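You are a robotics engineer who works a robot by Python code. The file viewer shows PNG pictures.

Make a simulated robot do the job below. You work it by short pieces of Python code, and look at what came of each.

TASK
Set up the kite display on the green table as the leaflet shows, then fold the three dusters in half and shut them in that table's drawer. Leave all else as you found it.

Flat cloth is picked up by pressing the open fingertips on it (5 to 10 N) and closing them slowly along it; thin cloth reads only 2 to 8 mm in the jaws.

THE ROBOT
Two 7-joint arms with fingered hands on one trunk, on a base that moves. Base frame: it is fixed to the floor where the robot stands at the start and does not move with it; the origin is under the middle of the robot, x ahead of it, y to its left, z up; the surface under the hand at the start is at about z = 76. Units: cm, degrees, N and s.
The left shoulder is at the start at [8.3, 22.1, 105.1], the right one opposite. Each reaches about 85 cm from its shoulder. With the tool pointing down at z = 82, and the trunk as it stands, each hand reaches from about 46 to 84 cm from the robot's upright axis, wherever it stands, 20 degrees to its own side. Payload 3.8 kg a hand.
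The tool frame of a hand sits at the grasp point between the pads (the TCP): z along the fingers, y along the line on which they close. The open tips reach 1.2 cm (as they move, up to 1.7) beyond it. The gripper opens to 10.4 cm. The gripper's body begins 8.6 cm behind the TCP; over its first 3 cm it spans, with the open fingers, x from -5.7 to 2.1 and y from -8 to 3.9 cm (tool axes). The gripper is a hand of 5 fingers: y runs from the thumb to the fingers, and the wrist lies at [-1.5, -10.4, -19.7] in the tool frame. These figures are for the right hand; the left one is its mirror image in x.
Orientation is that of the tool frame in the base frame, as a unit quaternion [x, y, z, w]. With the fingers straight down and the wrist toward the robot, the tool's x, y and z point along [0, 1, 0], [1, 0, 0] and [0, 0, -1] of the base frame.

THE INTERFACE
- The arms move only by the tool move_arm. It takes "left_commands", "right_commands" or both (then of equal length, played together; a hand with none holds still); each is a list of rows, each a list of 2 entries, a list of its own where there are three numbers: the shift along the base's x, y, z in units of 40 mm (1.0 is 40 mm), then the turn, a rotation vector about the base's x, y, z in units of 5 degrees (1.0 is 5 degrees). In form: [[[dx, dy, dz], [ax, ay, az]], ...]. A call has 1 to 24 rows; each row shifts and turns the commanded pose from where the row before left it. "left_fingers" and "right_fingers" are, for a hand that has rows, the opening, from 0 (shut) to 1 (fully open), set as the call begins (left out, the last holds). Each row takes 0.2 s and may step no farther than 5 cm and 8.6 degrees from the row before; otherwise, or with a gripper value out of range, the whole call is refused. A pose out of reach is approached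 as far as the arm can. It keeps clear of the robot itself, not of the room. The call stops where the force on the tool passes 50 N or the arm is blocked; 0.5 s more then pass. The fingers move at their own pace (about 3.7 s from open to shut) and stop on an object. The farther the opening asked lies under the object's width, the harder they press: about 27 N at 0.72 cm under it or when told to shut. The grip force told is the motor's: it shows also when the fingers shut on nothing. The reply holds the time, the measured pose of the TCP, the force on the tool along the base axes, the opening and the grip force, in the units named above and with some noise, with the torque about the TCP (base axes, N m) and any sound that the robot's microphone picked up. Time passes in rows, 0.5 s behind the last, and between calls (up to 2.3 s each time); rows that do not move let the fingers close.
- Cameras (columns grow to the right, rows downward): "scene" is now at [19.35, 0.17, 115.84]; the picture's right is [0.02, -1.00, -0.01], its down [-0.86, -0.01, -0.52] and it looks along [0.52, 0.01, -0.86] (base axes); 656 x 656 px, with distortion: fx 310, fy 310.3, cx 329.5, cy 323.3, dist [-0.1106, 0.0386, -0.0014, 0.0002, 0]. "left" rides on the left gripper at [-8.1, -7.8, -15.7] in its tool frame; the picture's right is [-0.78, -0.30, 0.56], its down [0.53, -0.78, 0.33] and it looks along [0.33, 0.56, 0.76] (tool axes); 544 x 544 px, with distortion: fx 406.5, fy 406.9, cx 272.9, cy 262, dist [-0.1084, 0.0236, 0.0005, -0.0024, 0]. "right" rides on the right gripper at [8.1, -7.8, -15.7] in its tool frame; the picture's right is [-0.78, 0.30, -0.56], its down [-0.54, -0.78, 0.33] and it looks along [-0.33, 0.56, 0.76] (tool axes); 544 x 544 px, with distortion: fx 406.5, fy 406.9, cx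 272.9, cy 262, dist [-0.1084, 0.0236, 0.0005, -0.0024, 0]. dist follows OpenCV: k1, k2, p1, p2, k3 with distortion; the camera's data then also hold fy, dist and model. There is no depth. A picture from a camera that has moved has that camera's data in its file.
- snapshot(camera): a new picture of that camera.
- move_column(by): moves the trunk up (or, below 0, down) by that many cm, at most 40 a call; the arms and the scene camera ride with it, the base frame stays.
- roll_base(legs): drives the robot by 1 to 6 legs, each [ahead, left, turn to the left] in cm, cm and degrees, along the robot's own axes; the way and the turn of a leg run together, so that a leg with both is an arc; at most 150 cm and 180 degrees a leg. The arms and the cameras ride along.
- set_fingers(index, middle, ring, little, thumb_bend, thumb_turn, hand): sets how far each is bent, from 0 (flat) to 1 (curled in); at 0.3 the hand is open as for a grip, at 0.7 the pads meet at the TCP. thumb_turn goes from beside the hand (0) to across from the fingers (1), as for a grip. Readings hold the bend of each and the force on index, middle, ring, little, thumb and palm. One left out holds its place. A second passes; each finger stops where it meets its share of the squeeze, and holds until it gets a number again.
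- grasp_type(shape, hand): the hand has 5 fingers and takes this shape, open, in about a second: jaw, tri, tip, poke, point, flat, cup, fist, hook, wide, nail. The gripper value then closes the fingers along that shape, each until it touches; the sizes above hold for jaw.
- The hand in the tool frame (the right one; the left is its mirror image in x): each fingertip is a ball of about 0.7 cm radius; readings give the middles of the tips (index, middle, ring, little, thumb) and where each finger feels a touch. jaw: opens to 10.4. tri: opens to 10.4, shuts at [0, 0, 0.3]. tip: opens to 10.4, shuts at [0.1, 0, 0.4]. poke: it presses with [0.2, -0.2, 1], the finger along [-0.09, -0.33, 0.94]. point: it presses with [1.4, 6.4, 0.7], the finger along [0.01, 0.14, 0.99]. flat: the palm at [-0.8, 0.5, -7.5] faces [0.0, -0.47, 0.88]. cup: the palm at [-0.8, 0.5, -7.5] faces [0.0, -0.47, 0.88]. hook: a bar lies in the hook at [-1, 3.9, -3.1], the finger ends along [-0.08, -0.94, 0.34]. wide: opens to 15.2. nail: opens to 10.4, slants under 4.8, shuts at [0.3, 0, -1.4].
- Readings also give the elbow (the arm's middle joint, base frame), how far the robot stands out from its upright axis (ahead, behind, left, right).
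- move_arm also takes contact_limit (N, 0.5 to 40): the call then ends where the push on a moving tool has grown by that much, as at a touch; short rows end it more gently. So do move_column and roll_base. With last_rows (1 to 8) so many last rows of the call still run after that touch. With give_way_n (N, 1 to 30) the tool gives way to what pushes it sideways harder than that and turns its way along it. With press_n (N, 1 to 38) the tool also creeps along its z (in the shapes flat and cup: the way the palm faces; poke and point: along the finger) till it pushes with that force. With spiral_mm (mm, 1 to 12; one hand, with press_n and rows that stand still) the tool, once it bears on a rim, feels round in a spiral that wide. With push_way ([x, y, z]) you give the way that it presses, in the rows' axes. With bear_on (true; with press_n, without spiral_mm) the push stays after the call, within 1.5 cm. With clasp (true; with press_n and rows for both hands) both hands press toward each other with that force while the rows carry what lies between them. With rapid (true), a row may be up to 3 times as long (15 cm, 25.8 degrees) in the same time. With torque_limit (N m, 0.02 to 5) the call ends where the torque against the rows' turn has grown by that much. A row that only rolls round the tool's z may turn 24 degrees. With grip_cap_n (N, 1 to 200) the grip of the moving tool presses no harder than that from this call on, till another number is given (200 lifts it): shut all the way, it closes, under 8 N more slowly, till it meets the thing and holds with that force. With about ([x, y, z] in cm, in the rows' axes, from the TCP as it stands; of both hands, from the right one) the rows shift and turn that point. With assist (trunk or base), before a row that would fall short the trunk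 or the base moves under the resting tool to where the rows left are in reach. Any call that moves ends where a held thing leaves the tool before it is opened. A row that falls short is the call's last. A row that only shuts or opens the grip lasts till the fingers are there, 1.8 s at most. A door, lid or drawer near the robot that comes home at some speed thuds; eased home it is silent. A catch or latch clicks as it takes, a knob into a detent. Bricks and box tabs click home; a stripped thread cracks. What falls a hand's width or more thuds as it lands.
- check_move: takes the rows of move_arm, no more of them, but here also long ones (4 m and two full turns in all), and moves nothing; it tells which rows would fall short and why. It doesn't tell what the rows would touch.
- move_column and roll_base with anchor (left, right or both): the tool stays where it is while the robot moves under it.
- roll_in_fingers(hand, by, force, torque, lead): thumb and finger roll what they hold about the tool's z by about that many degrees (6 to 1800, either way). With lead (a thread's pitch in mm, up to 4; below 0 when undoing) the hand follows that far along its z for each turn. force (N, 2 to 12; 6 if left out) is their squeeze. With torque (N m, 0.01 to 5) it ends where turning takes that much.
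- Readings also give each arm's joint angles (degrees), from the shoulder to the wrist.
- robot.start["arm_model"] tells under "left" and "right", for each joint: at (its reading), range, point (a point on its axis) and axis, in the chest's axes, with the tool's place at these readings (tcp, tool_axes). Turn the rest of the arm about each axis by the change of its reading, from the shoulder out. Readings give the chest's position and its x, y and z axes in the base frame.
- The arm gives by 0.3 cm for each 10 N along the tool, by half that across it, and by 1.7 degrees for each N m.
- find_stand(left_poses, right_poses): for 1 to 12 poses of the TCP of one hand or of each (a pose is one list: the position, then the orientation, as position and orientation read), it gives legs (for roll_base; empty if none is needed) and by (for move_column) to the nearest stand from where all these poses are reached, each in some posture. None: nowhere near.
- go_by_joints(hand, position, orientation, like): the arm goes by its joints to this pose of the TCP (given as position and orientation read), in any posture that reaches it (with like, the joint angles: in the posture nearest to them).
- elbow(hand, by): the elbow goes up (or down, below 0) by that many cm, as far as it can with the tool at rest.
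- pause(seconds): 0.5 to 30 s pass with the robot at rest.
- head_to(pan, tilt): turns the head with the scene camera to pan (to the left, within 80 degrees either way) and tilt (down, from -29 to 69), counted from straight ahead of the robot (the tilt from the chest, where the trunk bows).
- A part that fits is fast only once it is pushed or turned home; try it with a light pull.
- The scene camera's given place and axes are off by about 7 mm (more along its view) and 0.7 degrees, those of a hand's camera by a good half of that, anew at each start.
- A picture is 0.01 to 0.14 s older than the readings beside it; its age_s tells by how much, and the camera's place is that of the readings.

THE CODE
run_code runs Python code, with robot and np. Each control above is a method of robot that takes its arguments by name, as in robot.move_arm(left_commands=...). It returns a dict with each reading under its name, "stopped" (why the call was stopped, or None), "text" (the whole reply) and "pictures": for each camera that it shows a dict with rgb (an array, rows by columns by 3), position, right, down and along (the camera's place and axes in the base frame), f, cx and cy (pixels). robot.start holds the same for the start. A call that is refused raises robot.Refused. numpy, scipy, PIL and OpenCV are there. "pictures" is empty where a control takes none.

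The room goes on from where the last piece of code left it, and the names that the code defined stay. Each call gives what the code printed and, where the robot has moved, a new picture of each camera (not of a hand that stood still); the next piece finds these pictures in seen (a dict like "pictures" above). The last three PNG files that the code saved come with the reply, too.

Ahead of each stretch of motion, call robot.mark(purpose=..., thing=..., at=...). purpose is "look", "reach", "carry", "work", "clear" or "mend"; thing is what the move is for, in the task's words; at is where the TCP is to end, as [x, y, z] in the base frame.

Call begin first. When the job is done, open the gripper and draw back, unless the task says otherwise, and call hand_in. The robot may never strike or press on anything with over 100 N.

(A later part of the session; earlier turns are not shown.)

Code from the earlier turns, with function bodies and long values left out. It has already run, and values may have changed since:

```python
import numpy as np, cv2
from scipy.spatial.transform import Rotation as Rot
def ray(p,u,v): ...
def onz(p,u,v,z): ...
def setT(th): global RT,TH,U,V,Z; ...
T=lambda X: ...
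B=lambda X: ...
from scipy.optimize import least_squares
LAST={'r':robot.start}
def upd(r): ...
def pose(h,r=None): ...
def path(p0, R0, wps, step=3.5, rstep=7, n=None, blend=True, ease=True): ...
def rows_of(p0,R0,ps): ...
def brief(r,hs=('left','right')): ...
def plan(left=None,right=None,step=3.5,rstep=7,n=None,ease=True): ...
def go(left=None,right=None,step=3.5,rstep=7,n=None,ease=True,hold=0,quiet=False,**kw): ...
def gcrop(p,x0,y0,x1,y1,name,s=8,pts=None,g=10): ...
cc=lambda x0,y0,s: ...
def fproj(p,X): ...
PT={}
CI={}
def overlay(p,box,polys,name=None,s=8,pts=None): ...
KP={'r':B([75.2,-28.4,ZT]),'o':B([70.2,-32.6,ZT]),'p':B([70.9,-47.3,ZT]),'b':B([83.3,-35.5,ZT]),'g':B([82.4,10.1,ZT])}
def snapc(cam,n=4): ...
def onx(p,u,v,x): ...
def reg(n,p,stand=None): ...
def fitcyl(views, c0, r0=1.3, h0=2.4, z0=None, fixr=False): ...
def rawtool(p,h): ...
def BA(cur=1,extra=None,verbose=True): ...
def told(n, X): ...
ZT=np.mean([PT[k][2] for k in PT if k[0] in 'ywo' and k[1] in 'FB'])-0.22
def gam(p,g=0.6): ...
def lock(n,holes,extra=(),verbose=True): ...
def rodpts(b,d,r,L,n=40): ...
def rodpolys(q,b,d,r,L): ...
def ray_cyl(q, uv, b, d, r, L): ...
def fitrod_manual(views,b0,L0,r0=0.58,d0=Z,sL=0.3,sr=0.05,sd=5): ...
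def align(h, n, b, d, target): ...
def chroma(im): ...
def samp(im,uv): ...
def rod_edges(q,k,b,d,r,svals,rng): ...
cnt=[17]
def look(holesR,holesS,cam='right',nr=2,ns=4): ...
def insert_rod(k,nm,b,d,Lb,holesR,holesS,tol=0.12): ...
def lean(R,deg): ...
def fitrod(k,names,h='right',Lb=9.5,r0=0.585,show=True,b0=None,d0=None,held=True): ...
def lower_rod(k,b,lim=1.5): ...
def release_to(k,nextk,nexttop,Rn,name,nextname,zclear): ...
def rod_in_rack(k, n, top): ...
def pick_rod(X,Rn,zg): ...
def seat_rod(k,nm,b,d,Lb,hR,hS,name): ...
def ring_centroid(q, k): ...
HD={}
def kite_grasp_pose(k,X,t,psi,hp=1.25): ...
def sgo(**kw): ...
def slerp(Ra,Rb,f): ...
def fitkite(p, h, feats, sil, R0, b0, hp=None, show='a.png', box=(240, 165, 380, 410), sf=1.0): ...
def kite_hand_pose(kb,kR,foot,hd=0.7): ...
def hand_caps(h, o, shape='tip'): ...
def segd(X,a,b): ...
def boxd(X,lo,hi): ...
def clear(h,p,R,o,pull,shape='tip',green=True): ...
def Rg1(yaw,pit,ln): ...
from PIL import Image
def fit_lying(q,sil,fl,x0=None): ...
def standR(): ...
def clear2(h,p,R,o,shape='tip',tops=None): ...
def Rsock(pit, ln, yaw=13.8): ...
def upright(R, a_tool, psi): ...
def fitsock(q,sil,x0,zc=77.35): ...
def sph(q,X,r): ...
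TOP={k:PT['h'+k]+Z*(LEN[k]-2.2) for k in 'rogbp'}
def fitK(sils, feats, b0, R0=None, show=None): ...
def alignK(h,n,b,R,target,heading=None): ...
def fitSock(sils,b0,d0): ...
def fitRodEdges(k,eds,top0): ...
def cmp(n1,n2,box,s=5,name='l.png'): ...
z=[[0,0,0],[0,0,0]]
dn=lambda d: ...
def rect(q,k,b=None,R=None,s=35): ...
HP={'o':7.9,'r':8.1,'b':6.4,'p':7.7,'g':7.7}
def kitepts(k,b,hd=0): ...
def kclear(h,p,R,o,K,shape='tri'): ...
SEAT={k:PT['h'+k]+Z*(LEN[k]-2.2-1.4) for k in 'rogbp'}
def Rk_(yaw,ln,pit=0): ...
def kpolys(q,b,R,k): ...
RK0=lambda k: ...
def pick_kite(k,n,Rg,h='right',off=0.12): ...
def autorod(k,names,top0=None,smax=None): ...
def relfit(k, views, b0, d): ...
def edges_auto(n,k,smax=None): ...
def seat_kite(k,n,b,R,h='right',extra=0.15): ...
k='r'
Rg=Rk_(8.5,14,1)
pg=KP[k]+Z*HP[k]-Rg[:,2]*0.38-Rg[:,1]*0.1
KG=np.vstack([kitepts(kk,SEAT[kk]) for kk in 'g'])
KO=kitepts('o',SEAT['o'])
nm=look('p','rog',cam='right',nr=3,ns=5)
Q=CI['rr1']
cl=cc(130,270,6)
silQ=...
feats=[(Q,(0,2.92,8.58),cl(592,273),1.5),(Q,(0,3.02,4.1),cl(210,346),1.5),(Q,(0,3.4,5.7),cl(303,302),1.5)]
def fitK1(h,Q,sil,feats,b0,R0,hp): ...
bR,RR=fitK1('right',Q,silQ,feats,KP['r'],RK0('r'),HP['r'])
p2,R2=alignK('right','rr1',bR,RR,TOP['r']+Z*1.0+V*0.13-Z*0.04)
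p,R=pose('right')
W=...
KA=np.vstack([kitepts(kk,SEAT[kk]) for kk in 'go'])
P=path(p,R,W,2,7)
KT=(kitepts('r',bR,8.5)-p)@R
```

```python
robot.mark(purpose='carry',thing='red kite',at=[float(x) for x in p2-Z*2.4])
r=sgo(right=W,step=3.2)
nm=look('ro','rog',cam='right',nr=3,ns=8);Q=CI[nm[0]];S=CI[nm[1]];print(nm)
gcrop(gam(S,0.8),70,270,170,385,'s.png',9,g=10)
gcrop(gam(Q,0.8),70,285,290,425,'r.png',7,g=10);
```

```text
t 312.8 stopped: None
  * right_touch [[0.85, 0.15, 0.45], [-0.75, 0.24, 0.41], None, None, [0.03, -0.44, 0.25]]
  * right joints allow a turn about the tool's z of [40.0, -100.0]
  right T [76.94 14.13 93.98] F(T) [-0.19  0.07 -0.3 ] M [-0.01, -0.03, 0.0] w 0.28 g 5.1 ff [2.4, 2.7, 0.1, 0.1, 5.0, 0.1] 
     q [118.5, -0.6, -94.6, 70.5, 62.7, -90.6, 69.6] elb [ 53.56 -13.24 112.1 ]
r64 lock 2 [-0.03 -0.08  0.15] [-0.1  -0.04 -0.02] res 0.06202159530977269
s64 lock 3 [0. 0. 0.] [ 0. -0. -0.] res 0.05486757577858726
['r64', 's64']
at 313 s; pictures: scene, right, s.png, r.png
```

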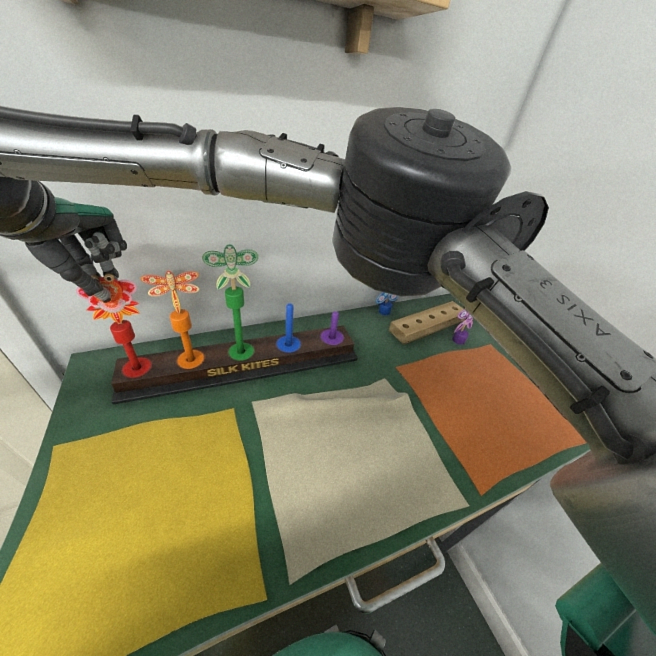

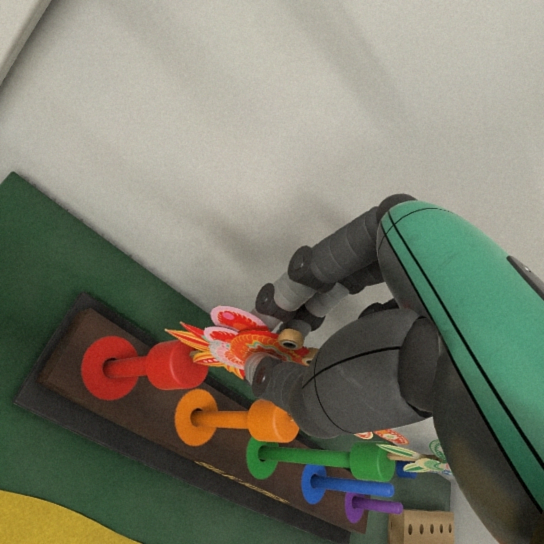

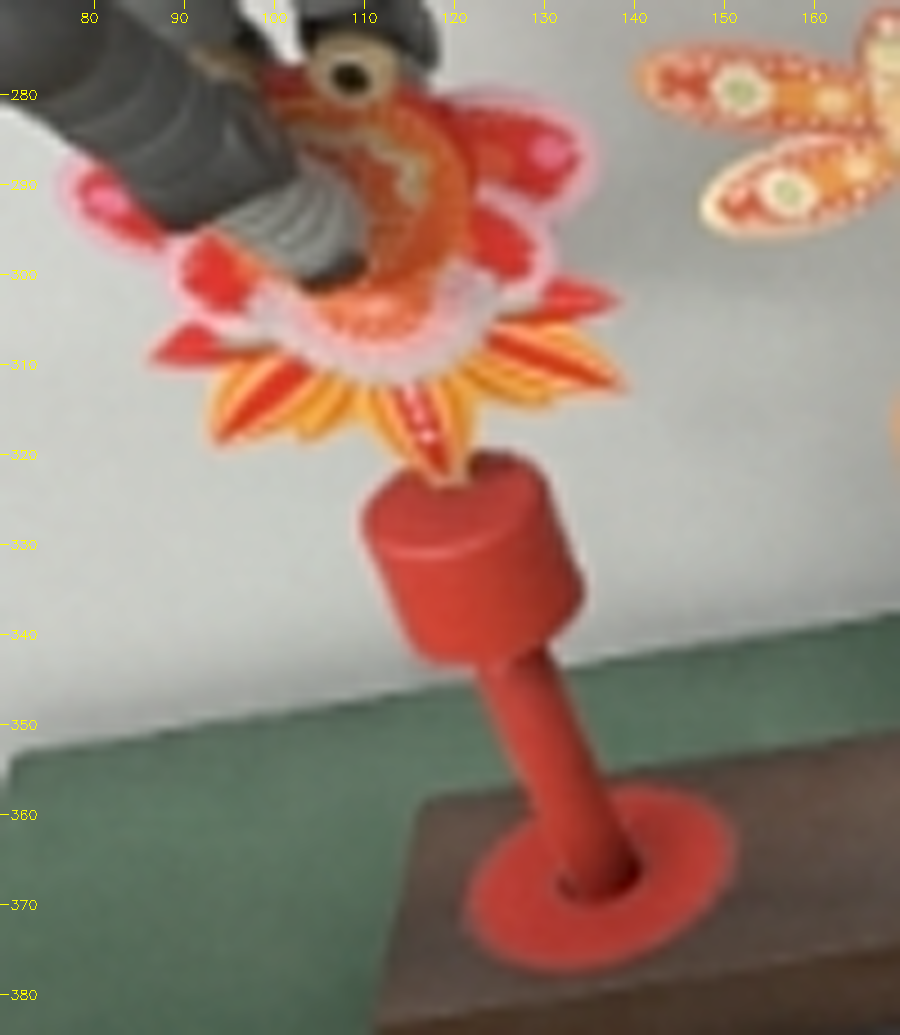

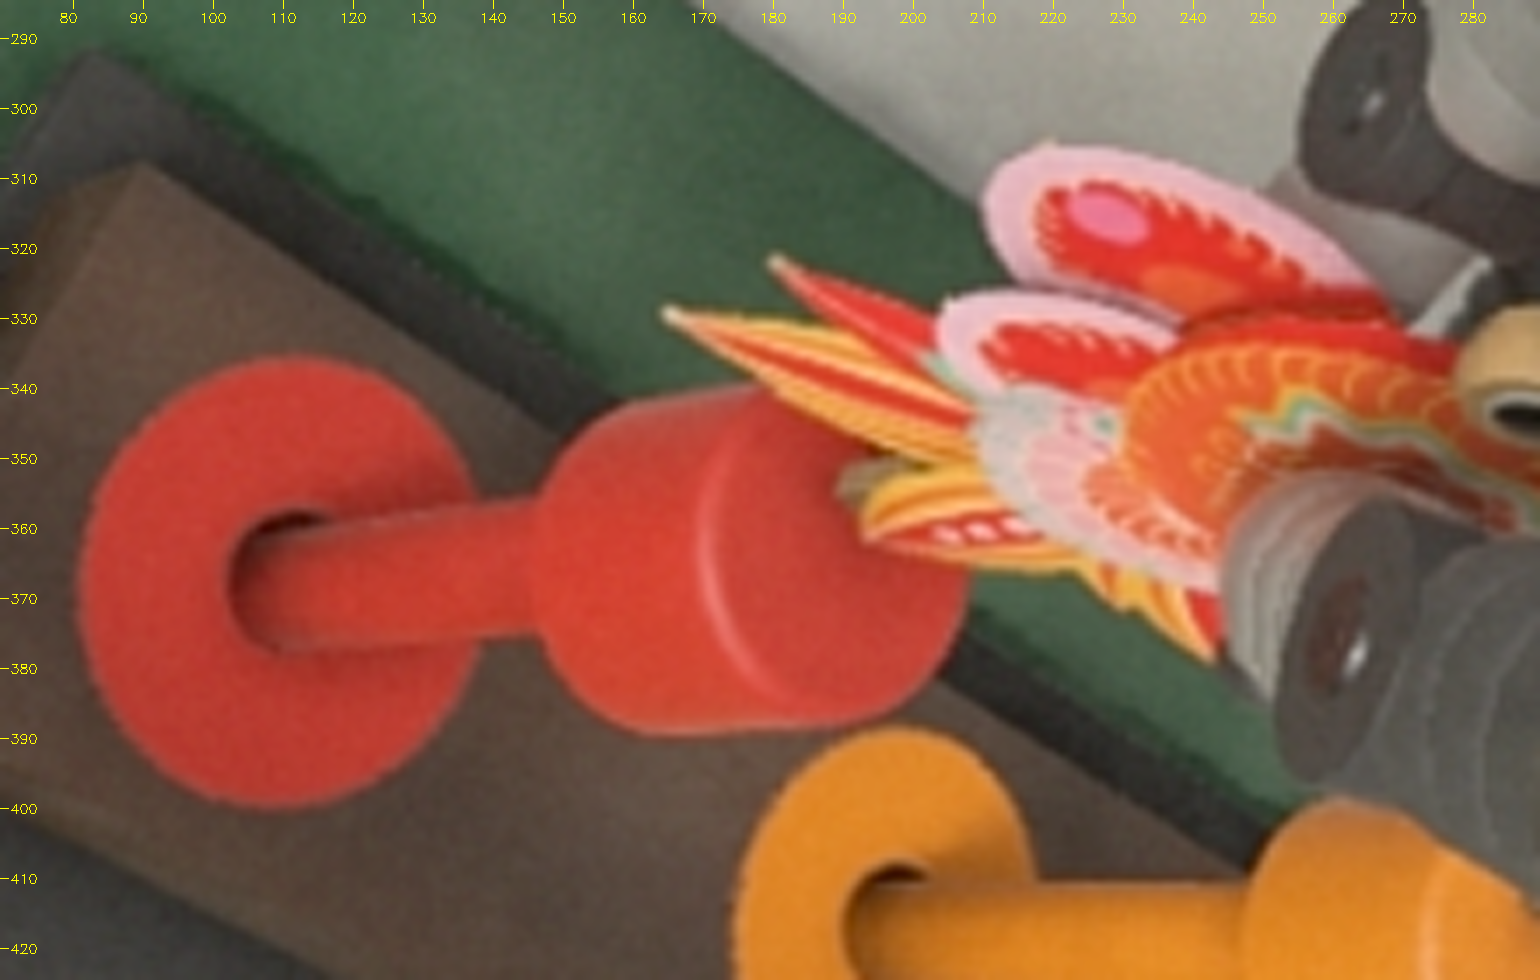

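```python
cs=cc(70,270,9);cl=cc(70,285,7)
silS=[cs(*p) for p in [(360,520),(372,495),(400,472),(490,450),(525,458),(545,485),(565,535),(584,590),(570,622),(550,640),(450,664),(420,652),(400,618),(378,565)]]
silQ=[cl(*p) for p in [(545,478),(580,432),(640,402),(700,391),(967,600),(945,660),(900,705),(840,724),(760,731),(670,737),(610,722),(565,680),(545,640)]]
edQ=[cl(*p) for p in [(490,502),(520,499),(490,637),(520,635),(360,518),(340,648),(430,508)]]
feats=[(S,(0,2.92,8.58),cs(108,200),0.5),(S,(0,-2.92,8.58),cs(551,153),0.5),(S,(0,3.02,4.1),cs(216,444),0.7),(S,(0,-3.02,4.1),cs(626,388),0.7),(S,(0,3.4,5.7),cs(150,357),0.7),(S,(0,-3.4,5.7),cs(622,299),0.7),(Q,(0,2.92,8.58),cl(1107,218),1.5),(Q,(0,3.02,4.1),cl(667,312),1.5),(Q,(0,3.4,5.7),cl(773,258),1.5)]
bR,RR=fitK([(S,silS,0.04),(Q,silQ,0.025)],feats,TOP['r']+Z*1.0)
mv=relfit('r',[(S,silS,edges_auto(nm[1],'r',4.8)),(Q,silQ,edQ)],bR,RR[:,2]);print(T(TOP['r']-bR))
```

```text
foot [76.57 13.97 85.66] tilt [ 0.4  -0.27] heading -0.9 
res [-0.   0.4  0.7  0.1 -0.5 -1.9 -1.6 -1.5 -0.7 -0.1  0.1 -0.5 -0.7 -1.1
  1.3  1.2  0.2  0.1  1.7  2.1  0.9 -0.6  0.3  0.8  0.7 -0.1 -0.9 -1.8
 -2.4 -3.8 -1.2 -1.6 -1.5 -0.5 -0.1 -1.8 -0.5 -0.2  0.5  2.1  1.6  1.8
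  0.8  0.9  0.1  0.   0.  -0.1]
 e [-0.34  0.94] sock [ 0.02  0.02 -0.03] rod [0.02 0.02 0.58] rel 0.111 0.6 0.3
 e [0.85 0.53] sock [0.   0.04 0.02] rod [-0.02 -0.09  0.61] rel 0.113 0.5 0.3
move [0.05 0.13 0.  ]
[ 0.07  0.14 -1.01]
at 313 s; pictures: none, as the robot has not moved
```

```python
def seat_kite(k,n,b,R,mv,h='right',extra=0.2):
    p,R0=pose(h);gap=b[2]-TOP[k][2]
    r=go(**{h:[(p+mv-Z*max(gap-0.5,0.05),R0),(p+mv-Z*(gap+0.65),R0)]},n=6,hold=2,quiet=True);F=T(r[h+'_mean force']);print('on',T(pose(h)[0]),F)
    if F[2]>1.0: return r
    t=PT['h'+k].copy();t[:2]=0.5*(t[:2]+TOP[k][:2]);t[2]=SEAT[k][2]
    p1,R1=alignK(h,n,b,R,t+Z*0.3)
    r=go(**{h:[(p1,R1),(p1-Z*(0.3+extra),R1)]},n=4,hold=2,quiet=True);print('seat',T(pose(h)[0]),T(r[h+'_mean force']),'planned z',p1[2]-0.3)
    return r
r=seat_kite('r',nm[0],bR,RR,mv)
nmD=look('ro','rog',cam='right',nr=3,ns=8);Q=CI[nmD[0]];S=CI[nmD[1]]
overlay(gam(S,0.8),(70,270,170,385),rodpolys(S,SEAT['r'],Z,1.4,2.2),'s.png',8)
overlay(gam(Q,0.8),(70,285,290,425),rodpolys(Q,SEAT['r'],Z,1.4,2.2),'r.png',6);
```

```text
on [77.05 14.26 92.29] [-0.18 -0.03 -0.32]
seat [76.95 14.35 91.5 ] [-0.17  0.    1.82] planned z 91.57534146659223
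r65 lock 2 [-0.02 -0.06  0.19] [-0.09 -0.04 -0.03] res 0.06491078356734192
s65 lock 3 [ 0. -0. -0.] [-0. -0.  0.] res 0.06845055015816115
at 316 s; pictures: scene, right, s.png, r.png
```

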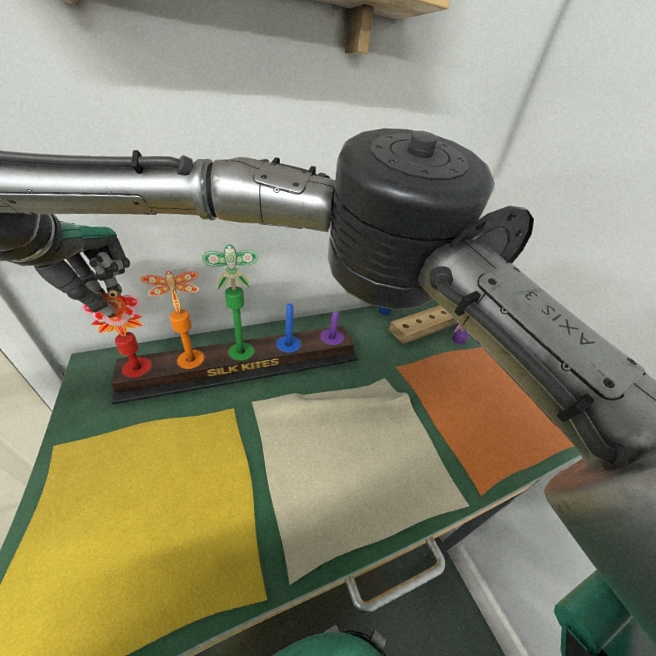

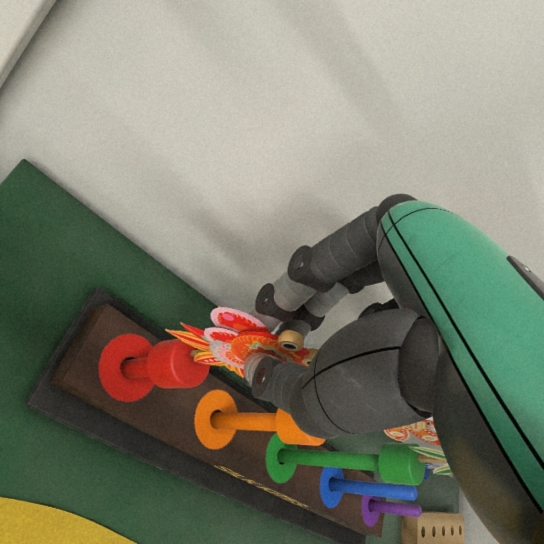

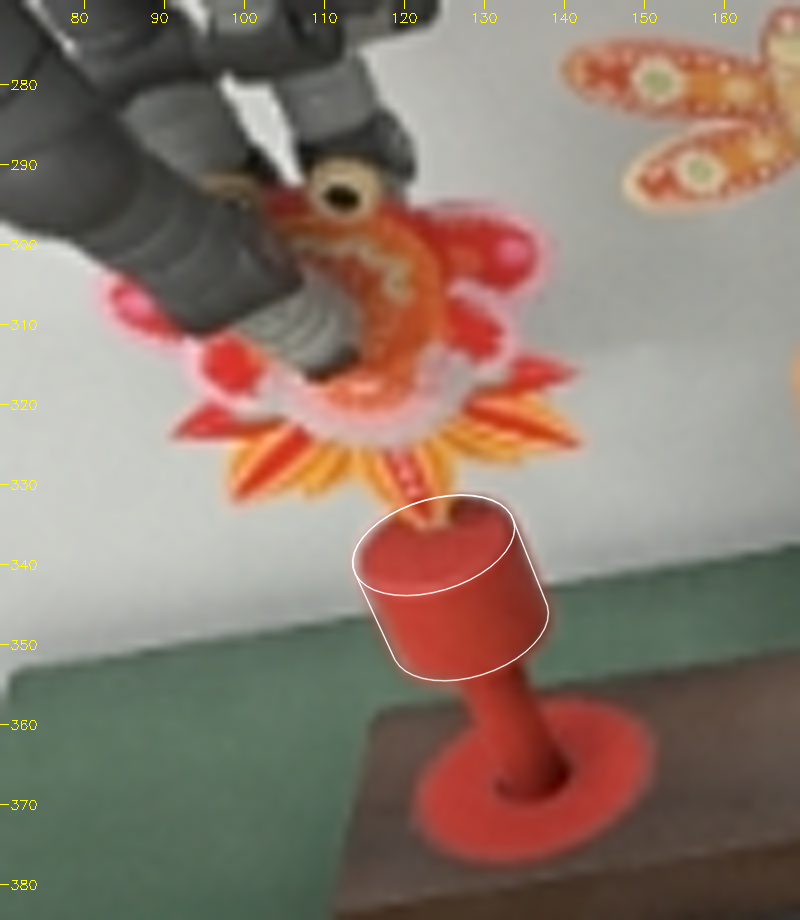

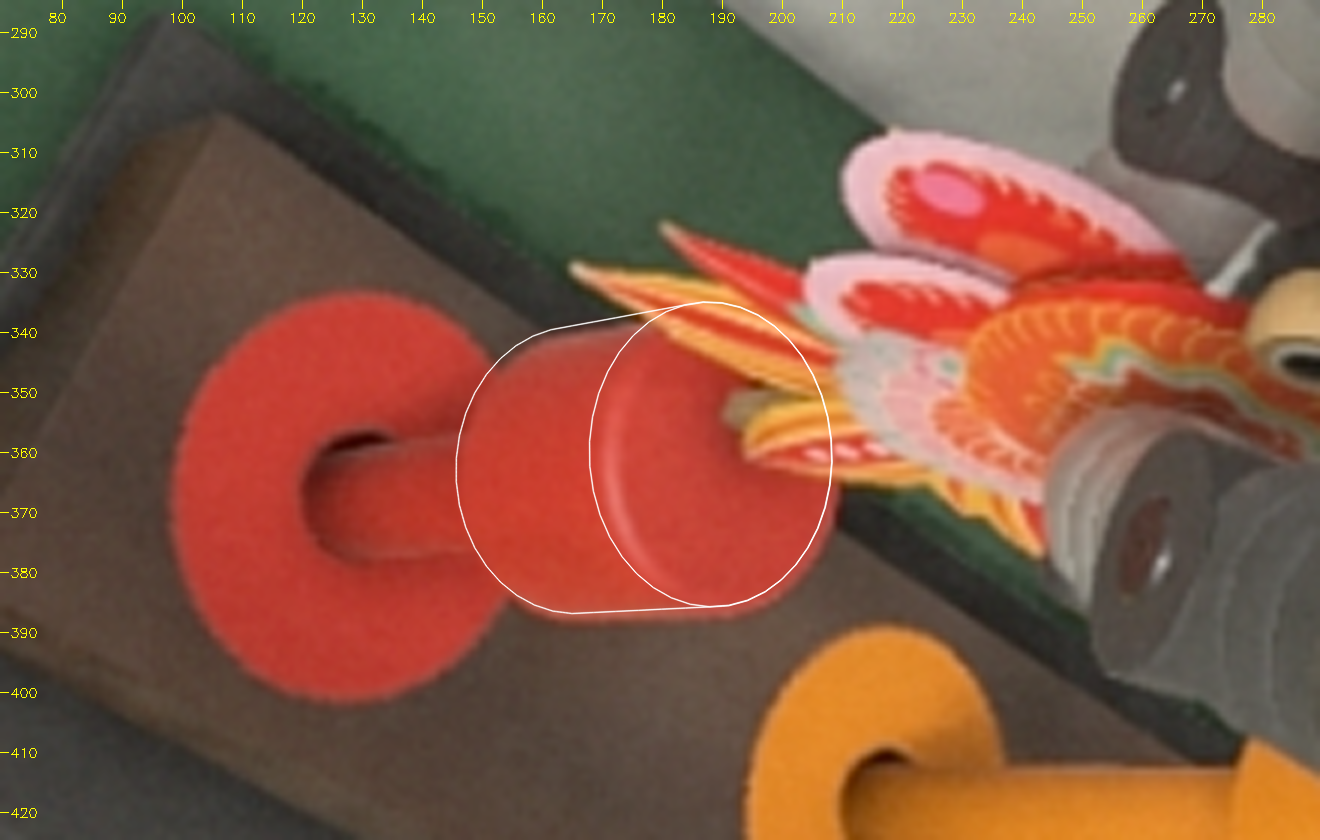

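```python
def vline(views):
    A=[];y=[]
    for q,pts in views:
        for p in pts:
            o,d=ray(q,*p);n=np.cross(d,Z);n/=np.linalg.norm(n);A.append(n[:2]);y.append(n[:2]@o[:2])
    A=np.array(A);y=np.array(y);x=np.linalg.lstsq(A,y,rcond=None)[0];return np.r_[x,0],A@x-y
def darkline(q,pts,w=10):
    g=cv2.GaussianBlur(q['rgb'].astype(float).sum(2),(0,0),1.2);out=[]
    for u,v in pts:
        row=g[v-2:v+3,u-w:u+w+1].mean(0);dd=np.convolve(row,[1,0,-2,0,1],'same');dd[:3]=0;dd[-3:]=0;out.append((u-w+int(np.argmax(dd)),v))
    return out
a=darkline(CI['s57'],[(560,20),(545,60),(525,110),(505,160)]);print(a)
b_=darkline(CI['lh2'],[(200,12),(215,30),(232,52)]);print(b_)
X,res=vline([(CI['s57'],a),(CI['lh2'],b_)]);print(T(X),res)
print('table corner',T(onz(CI['s57'],449.5,293.5,ZT)),T(onz(CI['lh2'],247,69,ZT)))
Image.fromarray(np.hstack([gcrop(CI['s57'],430,0,590,320,None,3,pts=a,g=20),gcrop(CI['lh2'],160,0,320,320,None,3,pts=b_,g=20)])).save('a.png')
```

```text
[(558, 20), (541, 60), (521, 110), (502, 160)]
[(202, 12), (216, 30), (233, 52)]
[ 89.11 -59.86   0.  ] [ 0.04  0.02 -0.   -0.05  0.08  0.01 -0.09]
table corner [ 87.88 -58.33  75.95] [ 89.73 -61.54  75.95]
at 316 s; pictures: a.png
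```

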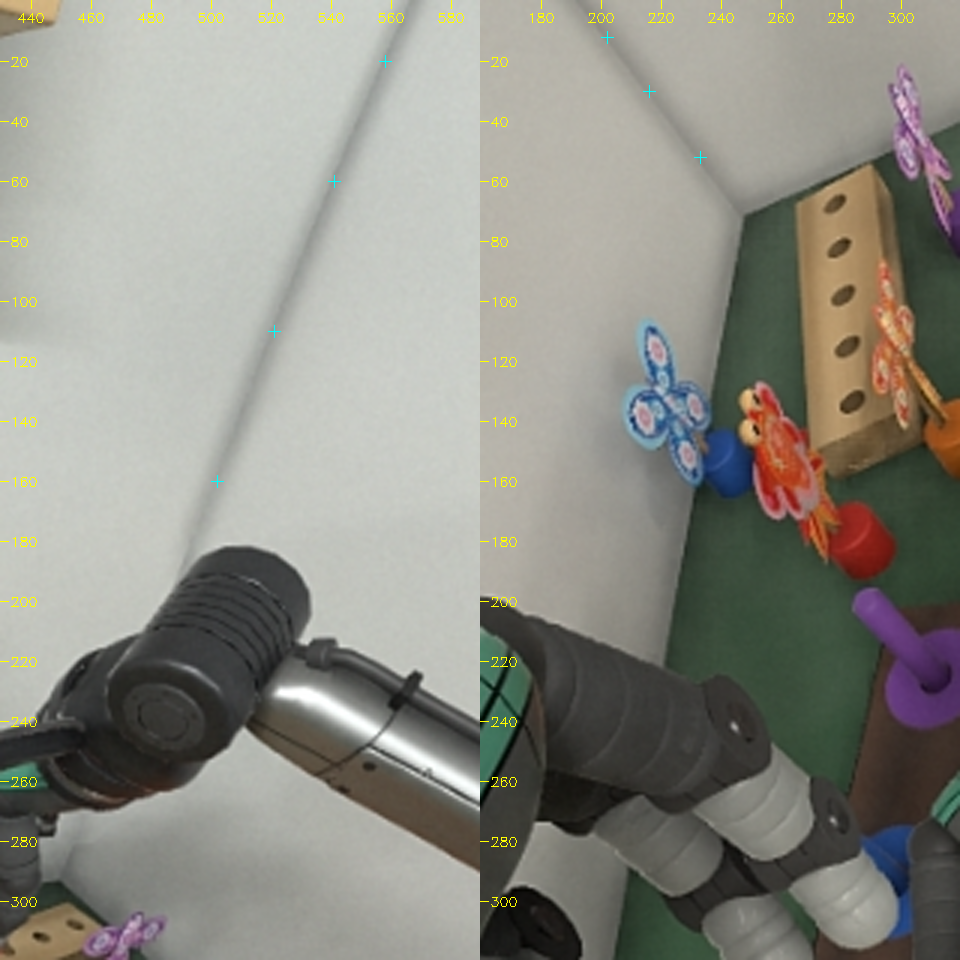

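```python
k='b';Rg=Rk_(2.5,0,15);pg=KP[k]+Z*HP[k]-Rg[:,2]*0.38-Rg[:,1]*0.2
print({a:round(float(v),1) for a,v in clear2('right',pg,Rg,1.6,'tri').items() if v<3})
p,R=pose('right')
W=[(p+Z*5.0+V*0.6,R),(B([68.5,13,99]),R),(B([66,-5,98]),Rk_(0,8,5)),(B([73,-27,94]),Rg),(pg+Z*6.3-U*3,Rg),(pg+Z*4.8,Rg)]
KA=np.vstack([kitepts(kk,SEAT[kk]) for kk in 'go']);KR=kitepts('r',SEAT['r'])
P=path(p,R,W,2,7)
print([round(float(kclear('right',a,b_,2.1,KA)),1) for a,b_ in P]);print([round(float(kclear('right',a,b_,2.1,KR)),1) for a,b_ in P[:12]])
c=plan(right=W,step=3.7);N=len(c['right_commands']);t=robot.check_move(**c)['text'];print(N,t)
if t.startswith('every'):
    robot.mark(purpose='clear',thing='red kite',at=[float(x) for x in p+Z*5])
    r=upd(robot.move_arm(right_commands=[dn(0.1),z]+c['right_commands'][:4],right_fingers=0.25))
    robot.mark(purpose='reach',thing='blue kite',at=[float(x) for x in pg])
    r=upd(robot.move_arm(right_commands=c['right_commands'][4:],right_fingers=0.18));brief(r,['right'])
    cnt[0]+=1;nm=[f'r{cnt[0]}',f's{cnt[0]}'];reg(nm[0],snapc('right',3));reg(nm[1],snapc('scene',4));Q=CI[nm[0]];S=CI[nm[1]];print(nm)
    overlay(gam(Q,0.8),(130,270,350,460),kpolys(Q,KP[k],RK0(k),k),'r.png',6,pts=[KP[k]+Z*HP[k]])
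    Image.fromarray(np.hstack([rect(CI['s58'],k,s=50),rect(CI['r57'],k,s=50),rect(Q,k,s=50)])).save('a.png')
```

```text
{'wall': 0.3}
[2.2, 3.8, 4.1, 3.4, 3.3, 4.1, 5.4, 6.3, 6.2, 6.2, 6.4, 6.5, 6.2, 6.3, 6.5, 6.7, 6.8, 6.4, 5.9, 5.9, 6.4, 7.4, 8.6, 10.0, 11.5, 13.2, 14.9, 16.7, 18.4, 19.6, 19.4, 19.4, 19.6, 19.9, 20.4, 20.8, 20.1, 19.8]
[0.7, 0.8, 1.8, 1.9, 2.6, 4.0, 5.7, 6.9, 7.2, 7.8, 8.4, 9.3]
21 every row is in reach
right fingertips at the last pose, as now bent (base frame): [[92.3, -1.9, 87.2], [93.2, -3.5, 87.3], [91.1, -6.2, 93.5], [91.4, -7.4, 93.9], [91.2, -3.4, 86.9]]
t 321.4 stopped: None
  * right_touch [None, [-0.82, 5.0, -2.86], None, None, None]
  * right joints allow a turn about the tool's z of [140.0, -80.0]
  right T [ 84.2  -36.62  87.64] F(T) [-11.19   1.61   1.5 ] M [0.13, -0.54, -0.02] w 1.82 g 0.0 ff [0.0, 10.8, 0.0, 0.1, 0.0, 0.1] 
     q [108.6, 75.9, -97.2, 89.1, 72.6, -36.4, 23.5] elb [ 36.81 -45.12 105.59]
['r66', 's66']
at 321 s; pictures: scene, right, r.png, a.png
```

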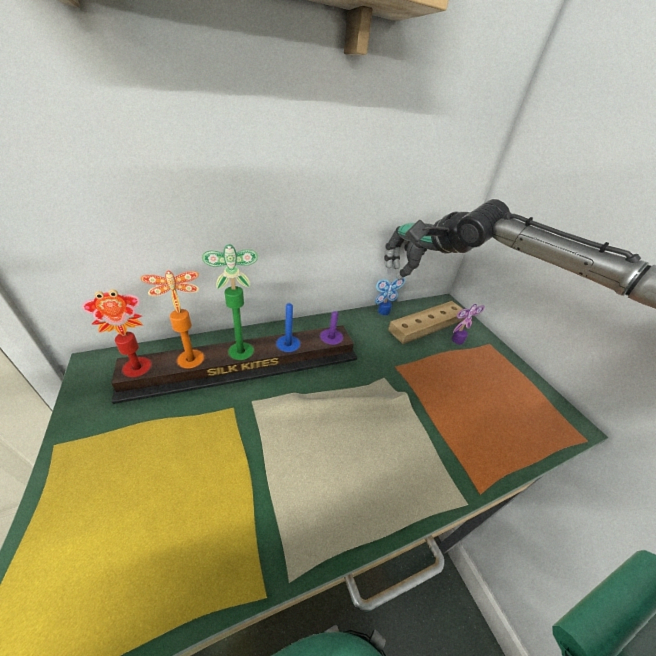

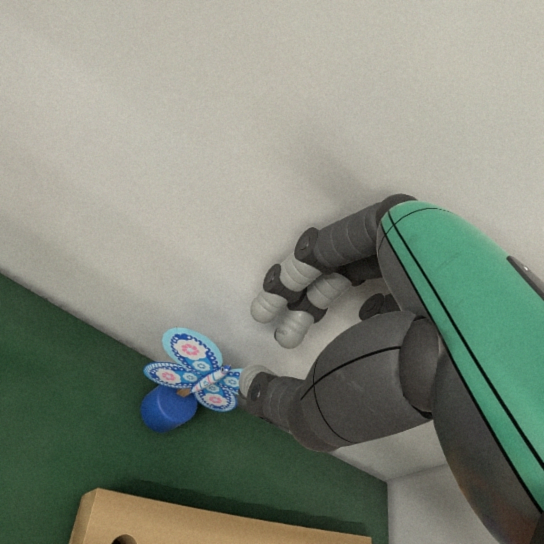

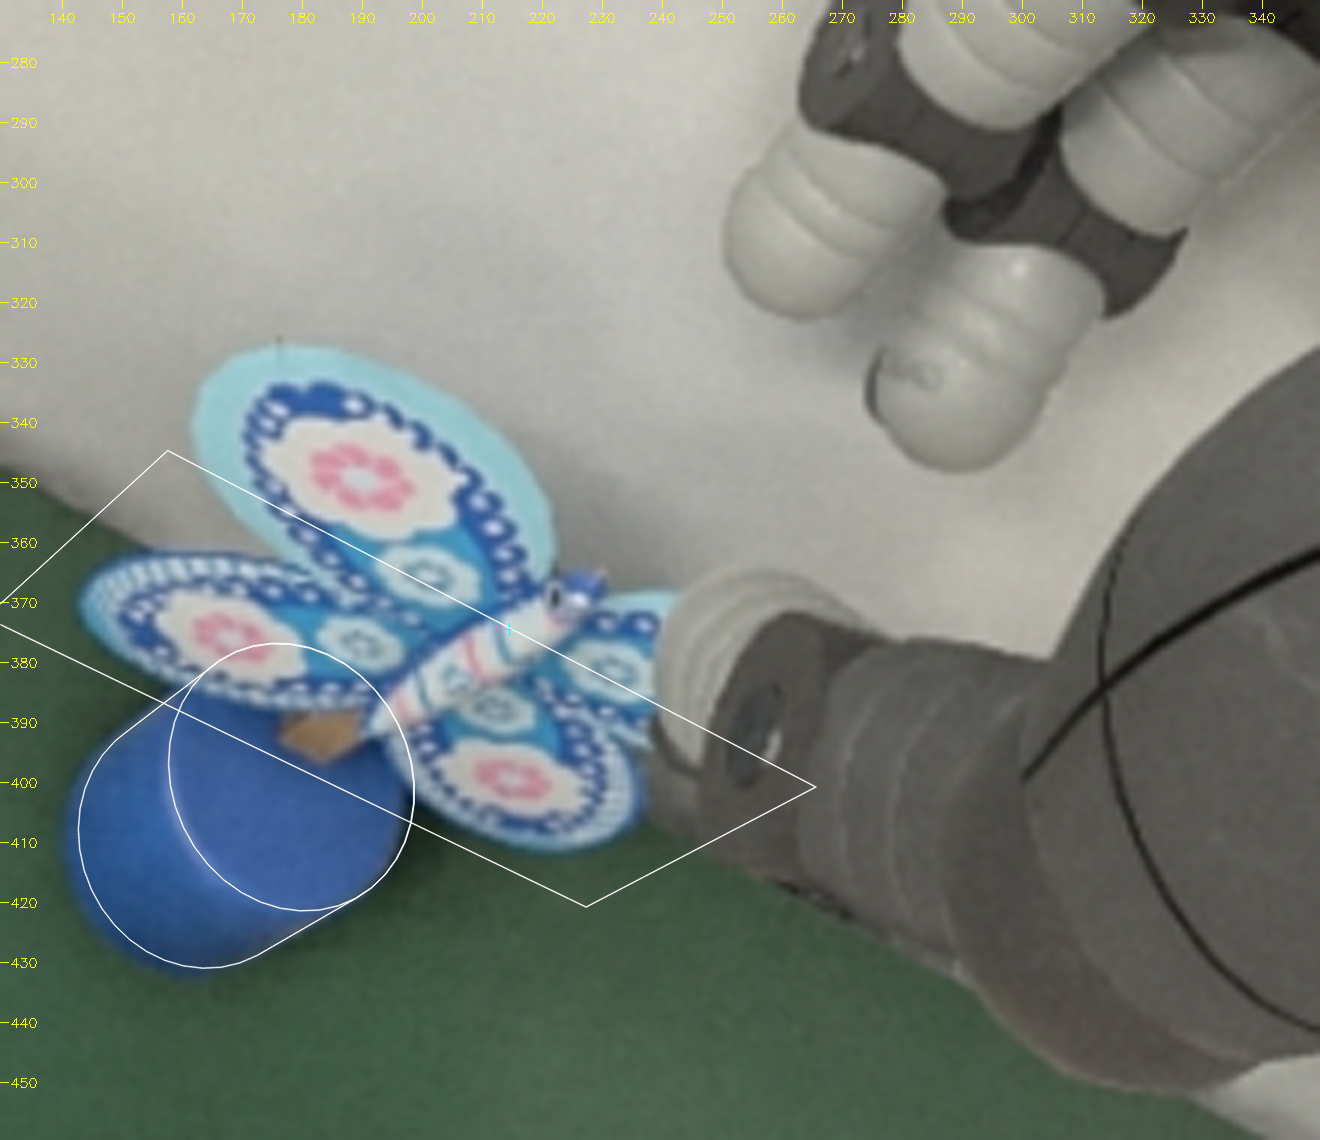

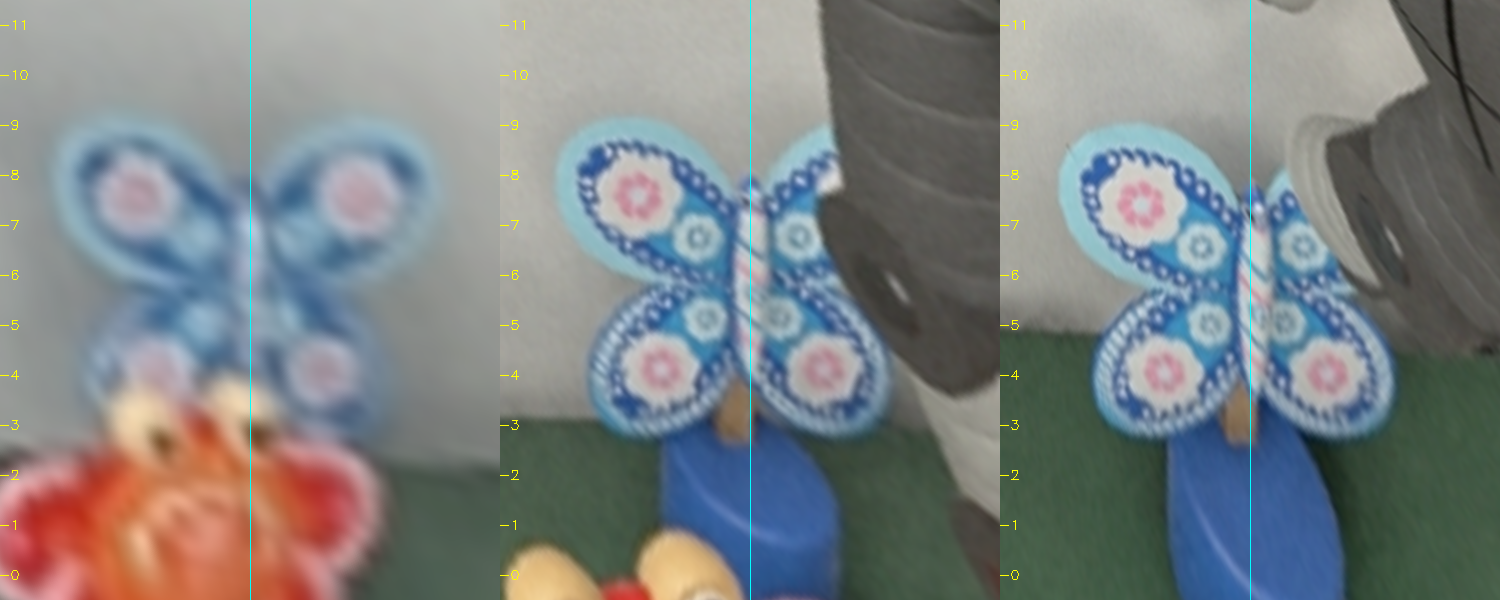

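```python
pc,Rc0=W[-1]
KP['b']=KP['b']-U*0.08+V*0.0;HP['b']=7.3
Rg=Rk_(2.5,0,25);pg=KP['b']+Z*HP['b']-Rg[:,2]*0.36-U*0.05;print(T(pg))
rows=rows_of(pc,Rc0,path(pc,Rc0,[(pg+Z*3.7-U*0.1,Rg)],3.5,4))
r=upd(robot.move_arm(right_commands=rows));brief(r,['right'])
reg('rb0',snapc('right',3));Q=CI['rb0']
overlay(gam(Q,0.8),(130,270,350,480),kpolys(Q,KP[k],RK0(k),k),'r.png',5,pts=[KP[k]+Z*HP[k]]);
```

```text
[ 84.55 -36.52  83.58]
t 322.7 stopped: None
  * right_touch [None, [-0.97, 5.5, -2.82], None, None, None]
  * right joints allow a turn about the tool's z of [170.0, 0.0]
  right T [ 84.43 -36.52  87.24] F(T) [-1.65 -0.1  -0.8 ] M [0.04, -0.06, -0.03] w 2.14 g 0.1 ff [0.1, 1.5, 0.0, 0.0, 0.1, 0.1] 
     q [104.3, 80.4, -97.0, 95.0, 55.5, -25.0, 38.6] elb [ 34.79 -45.94 104.91]
at 323 s; pictures: scene, right, r.png
```

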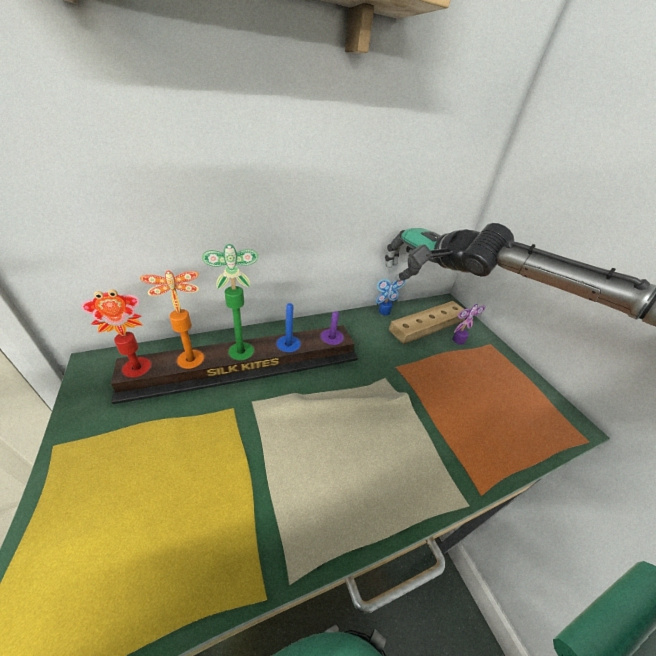

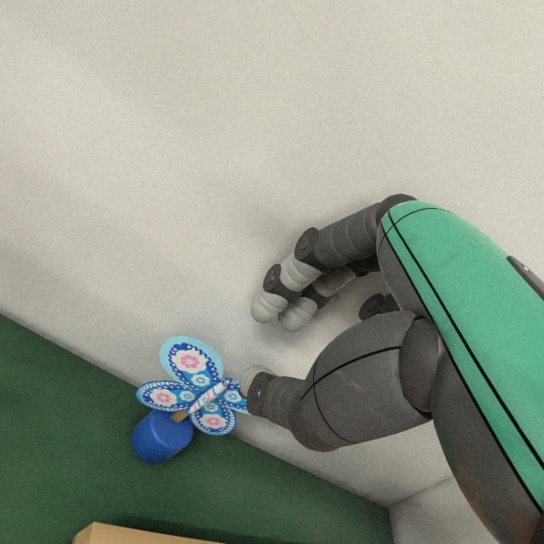

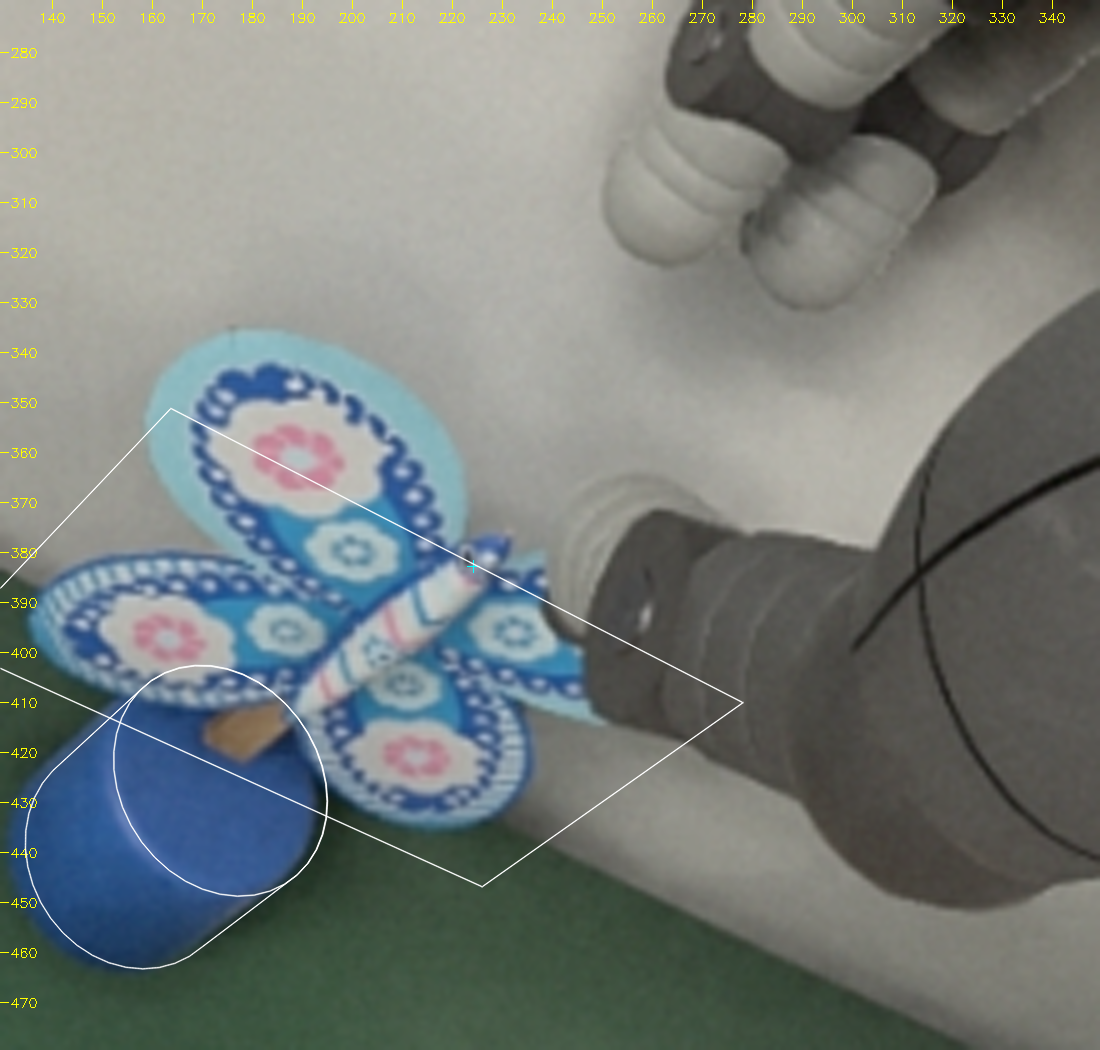

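```python
p,R=pose('right');tp=np.array(LAST['r']['right_fingertips'])[[0,1,4]];print(T(p+tp@R.T))
p1=pg-U*0.3-Z*0.1
r=go(right=[(p-U*0.18-Z*0.3,R),(p1,R)],n=7,contact_limit=3);print(T(pose('right')[0]+np.array(r['right_fingertips'])[[0,1,4]]@R.T))
reg('rb1',snapc('right',2))
if not r['stopped']:
    r=upd(robot.move_arm(right_commands=[z]*4,right_fingers=0.0,grip_cap_n=5));brief(r,['right']);print(r['right_fingertips'])
    reg('rb2',snapc('right',3));reg('sb2',snapc('scene',4))
    Image.fromarray(np.hstack([overlay(gam(CI[n],0.8),(150,290,330,480),kpolys(CI[n],KP[k],RK0(k),k),None,5) for n in ['rb1','rb2']])).save('r.png')
```

```text
[[ 86.16 -35.53  87.59]
 [ 86.55 -37.35  87.69]
 [ 83.02 -36.6   86.29]]
t 324.8 stopped: None
  * right joints allow a turn about the tool's z of [180.0, 0.0]
  right T [ 84.34 -36.53  83.57] F(T) [-0.09  0.04  0.1 ] M [0.0, 0.0, 0.0] w 2.03 g 0.1 ff [0.1, 0.0, 0.0, 0.0, 0.0, 0.1] 
     q [99.4, 79.4, -97.3, 93.7, 48.0, -20.9, 45.7] elb [ 35.15 -45.77 104.22]
[[ 86.07 -35.54  83.92]
 [ 86.06 -37.25  83.93]
 [ 82.93 -36.61  82.62]]
t 326.6 stopped: None
  * left_mean force [-0.46, 0.02, 0.05]
  * right_mean force [-0.14, -0.06, 0.28]
  * right_touch [[0.96, 0.47, 0.29], [-0.82, 0.4, 0.27], None, None, [0.05, -0.36, 0.42]]
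  * right joints allow a turn about the tool's z of [180.0, 0.0]
  right T [ 84.34 -36.53  83.56] F(T) [-0.22 -0.02  0.2 ] M [-0.01, 0.0, 0.0] w 0.48 g 4.8 ff [1.9, 2.1, 0.0, 0.0, 3.9, 0.1] 
     q [99.4, 79.4, -97.3, 93.7, 48.0, -21.0, 45.7] elb [ 35.15 -45.77 104.22]
[[0.76, 0.93, 0.31], [-0.91, 0.88, 0.39], [-2.44, -0.75, -6.21], [-3.61, -0.78, -6.75], [0.04, -0.91, 0.31]]
at 327 s; pictures: scene, right, r.png
```

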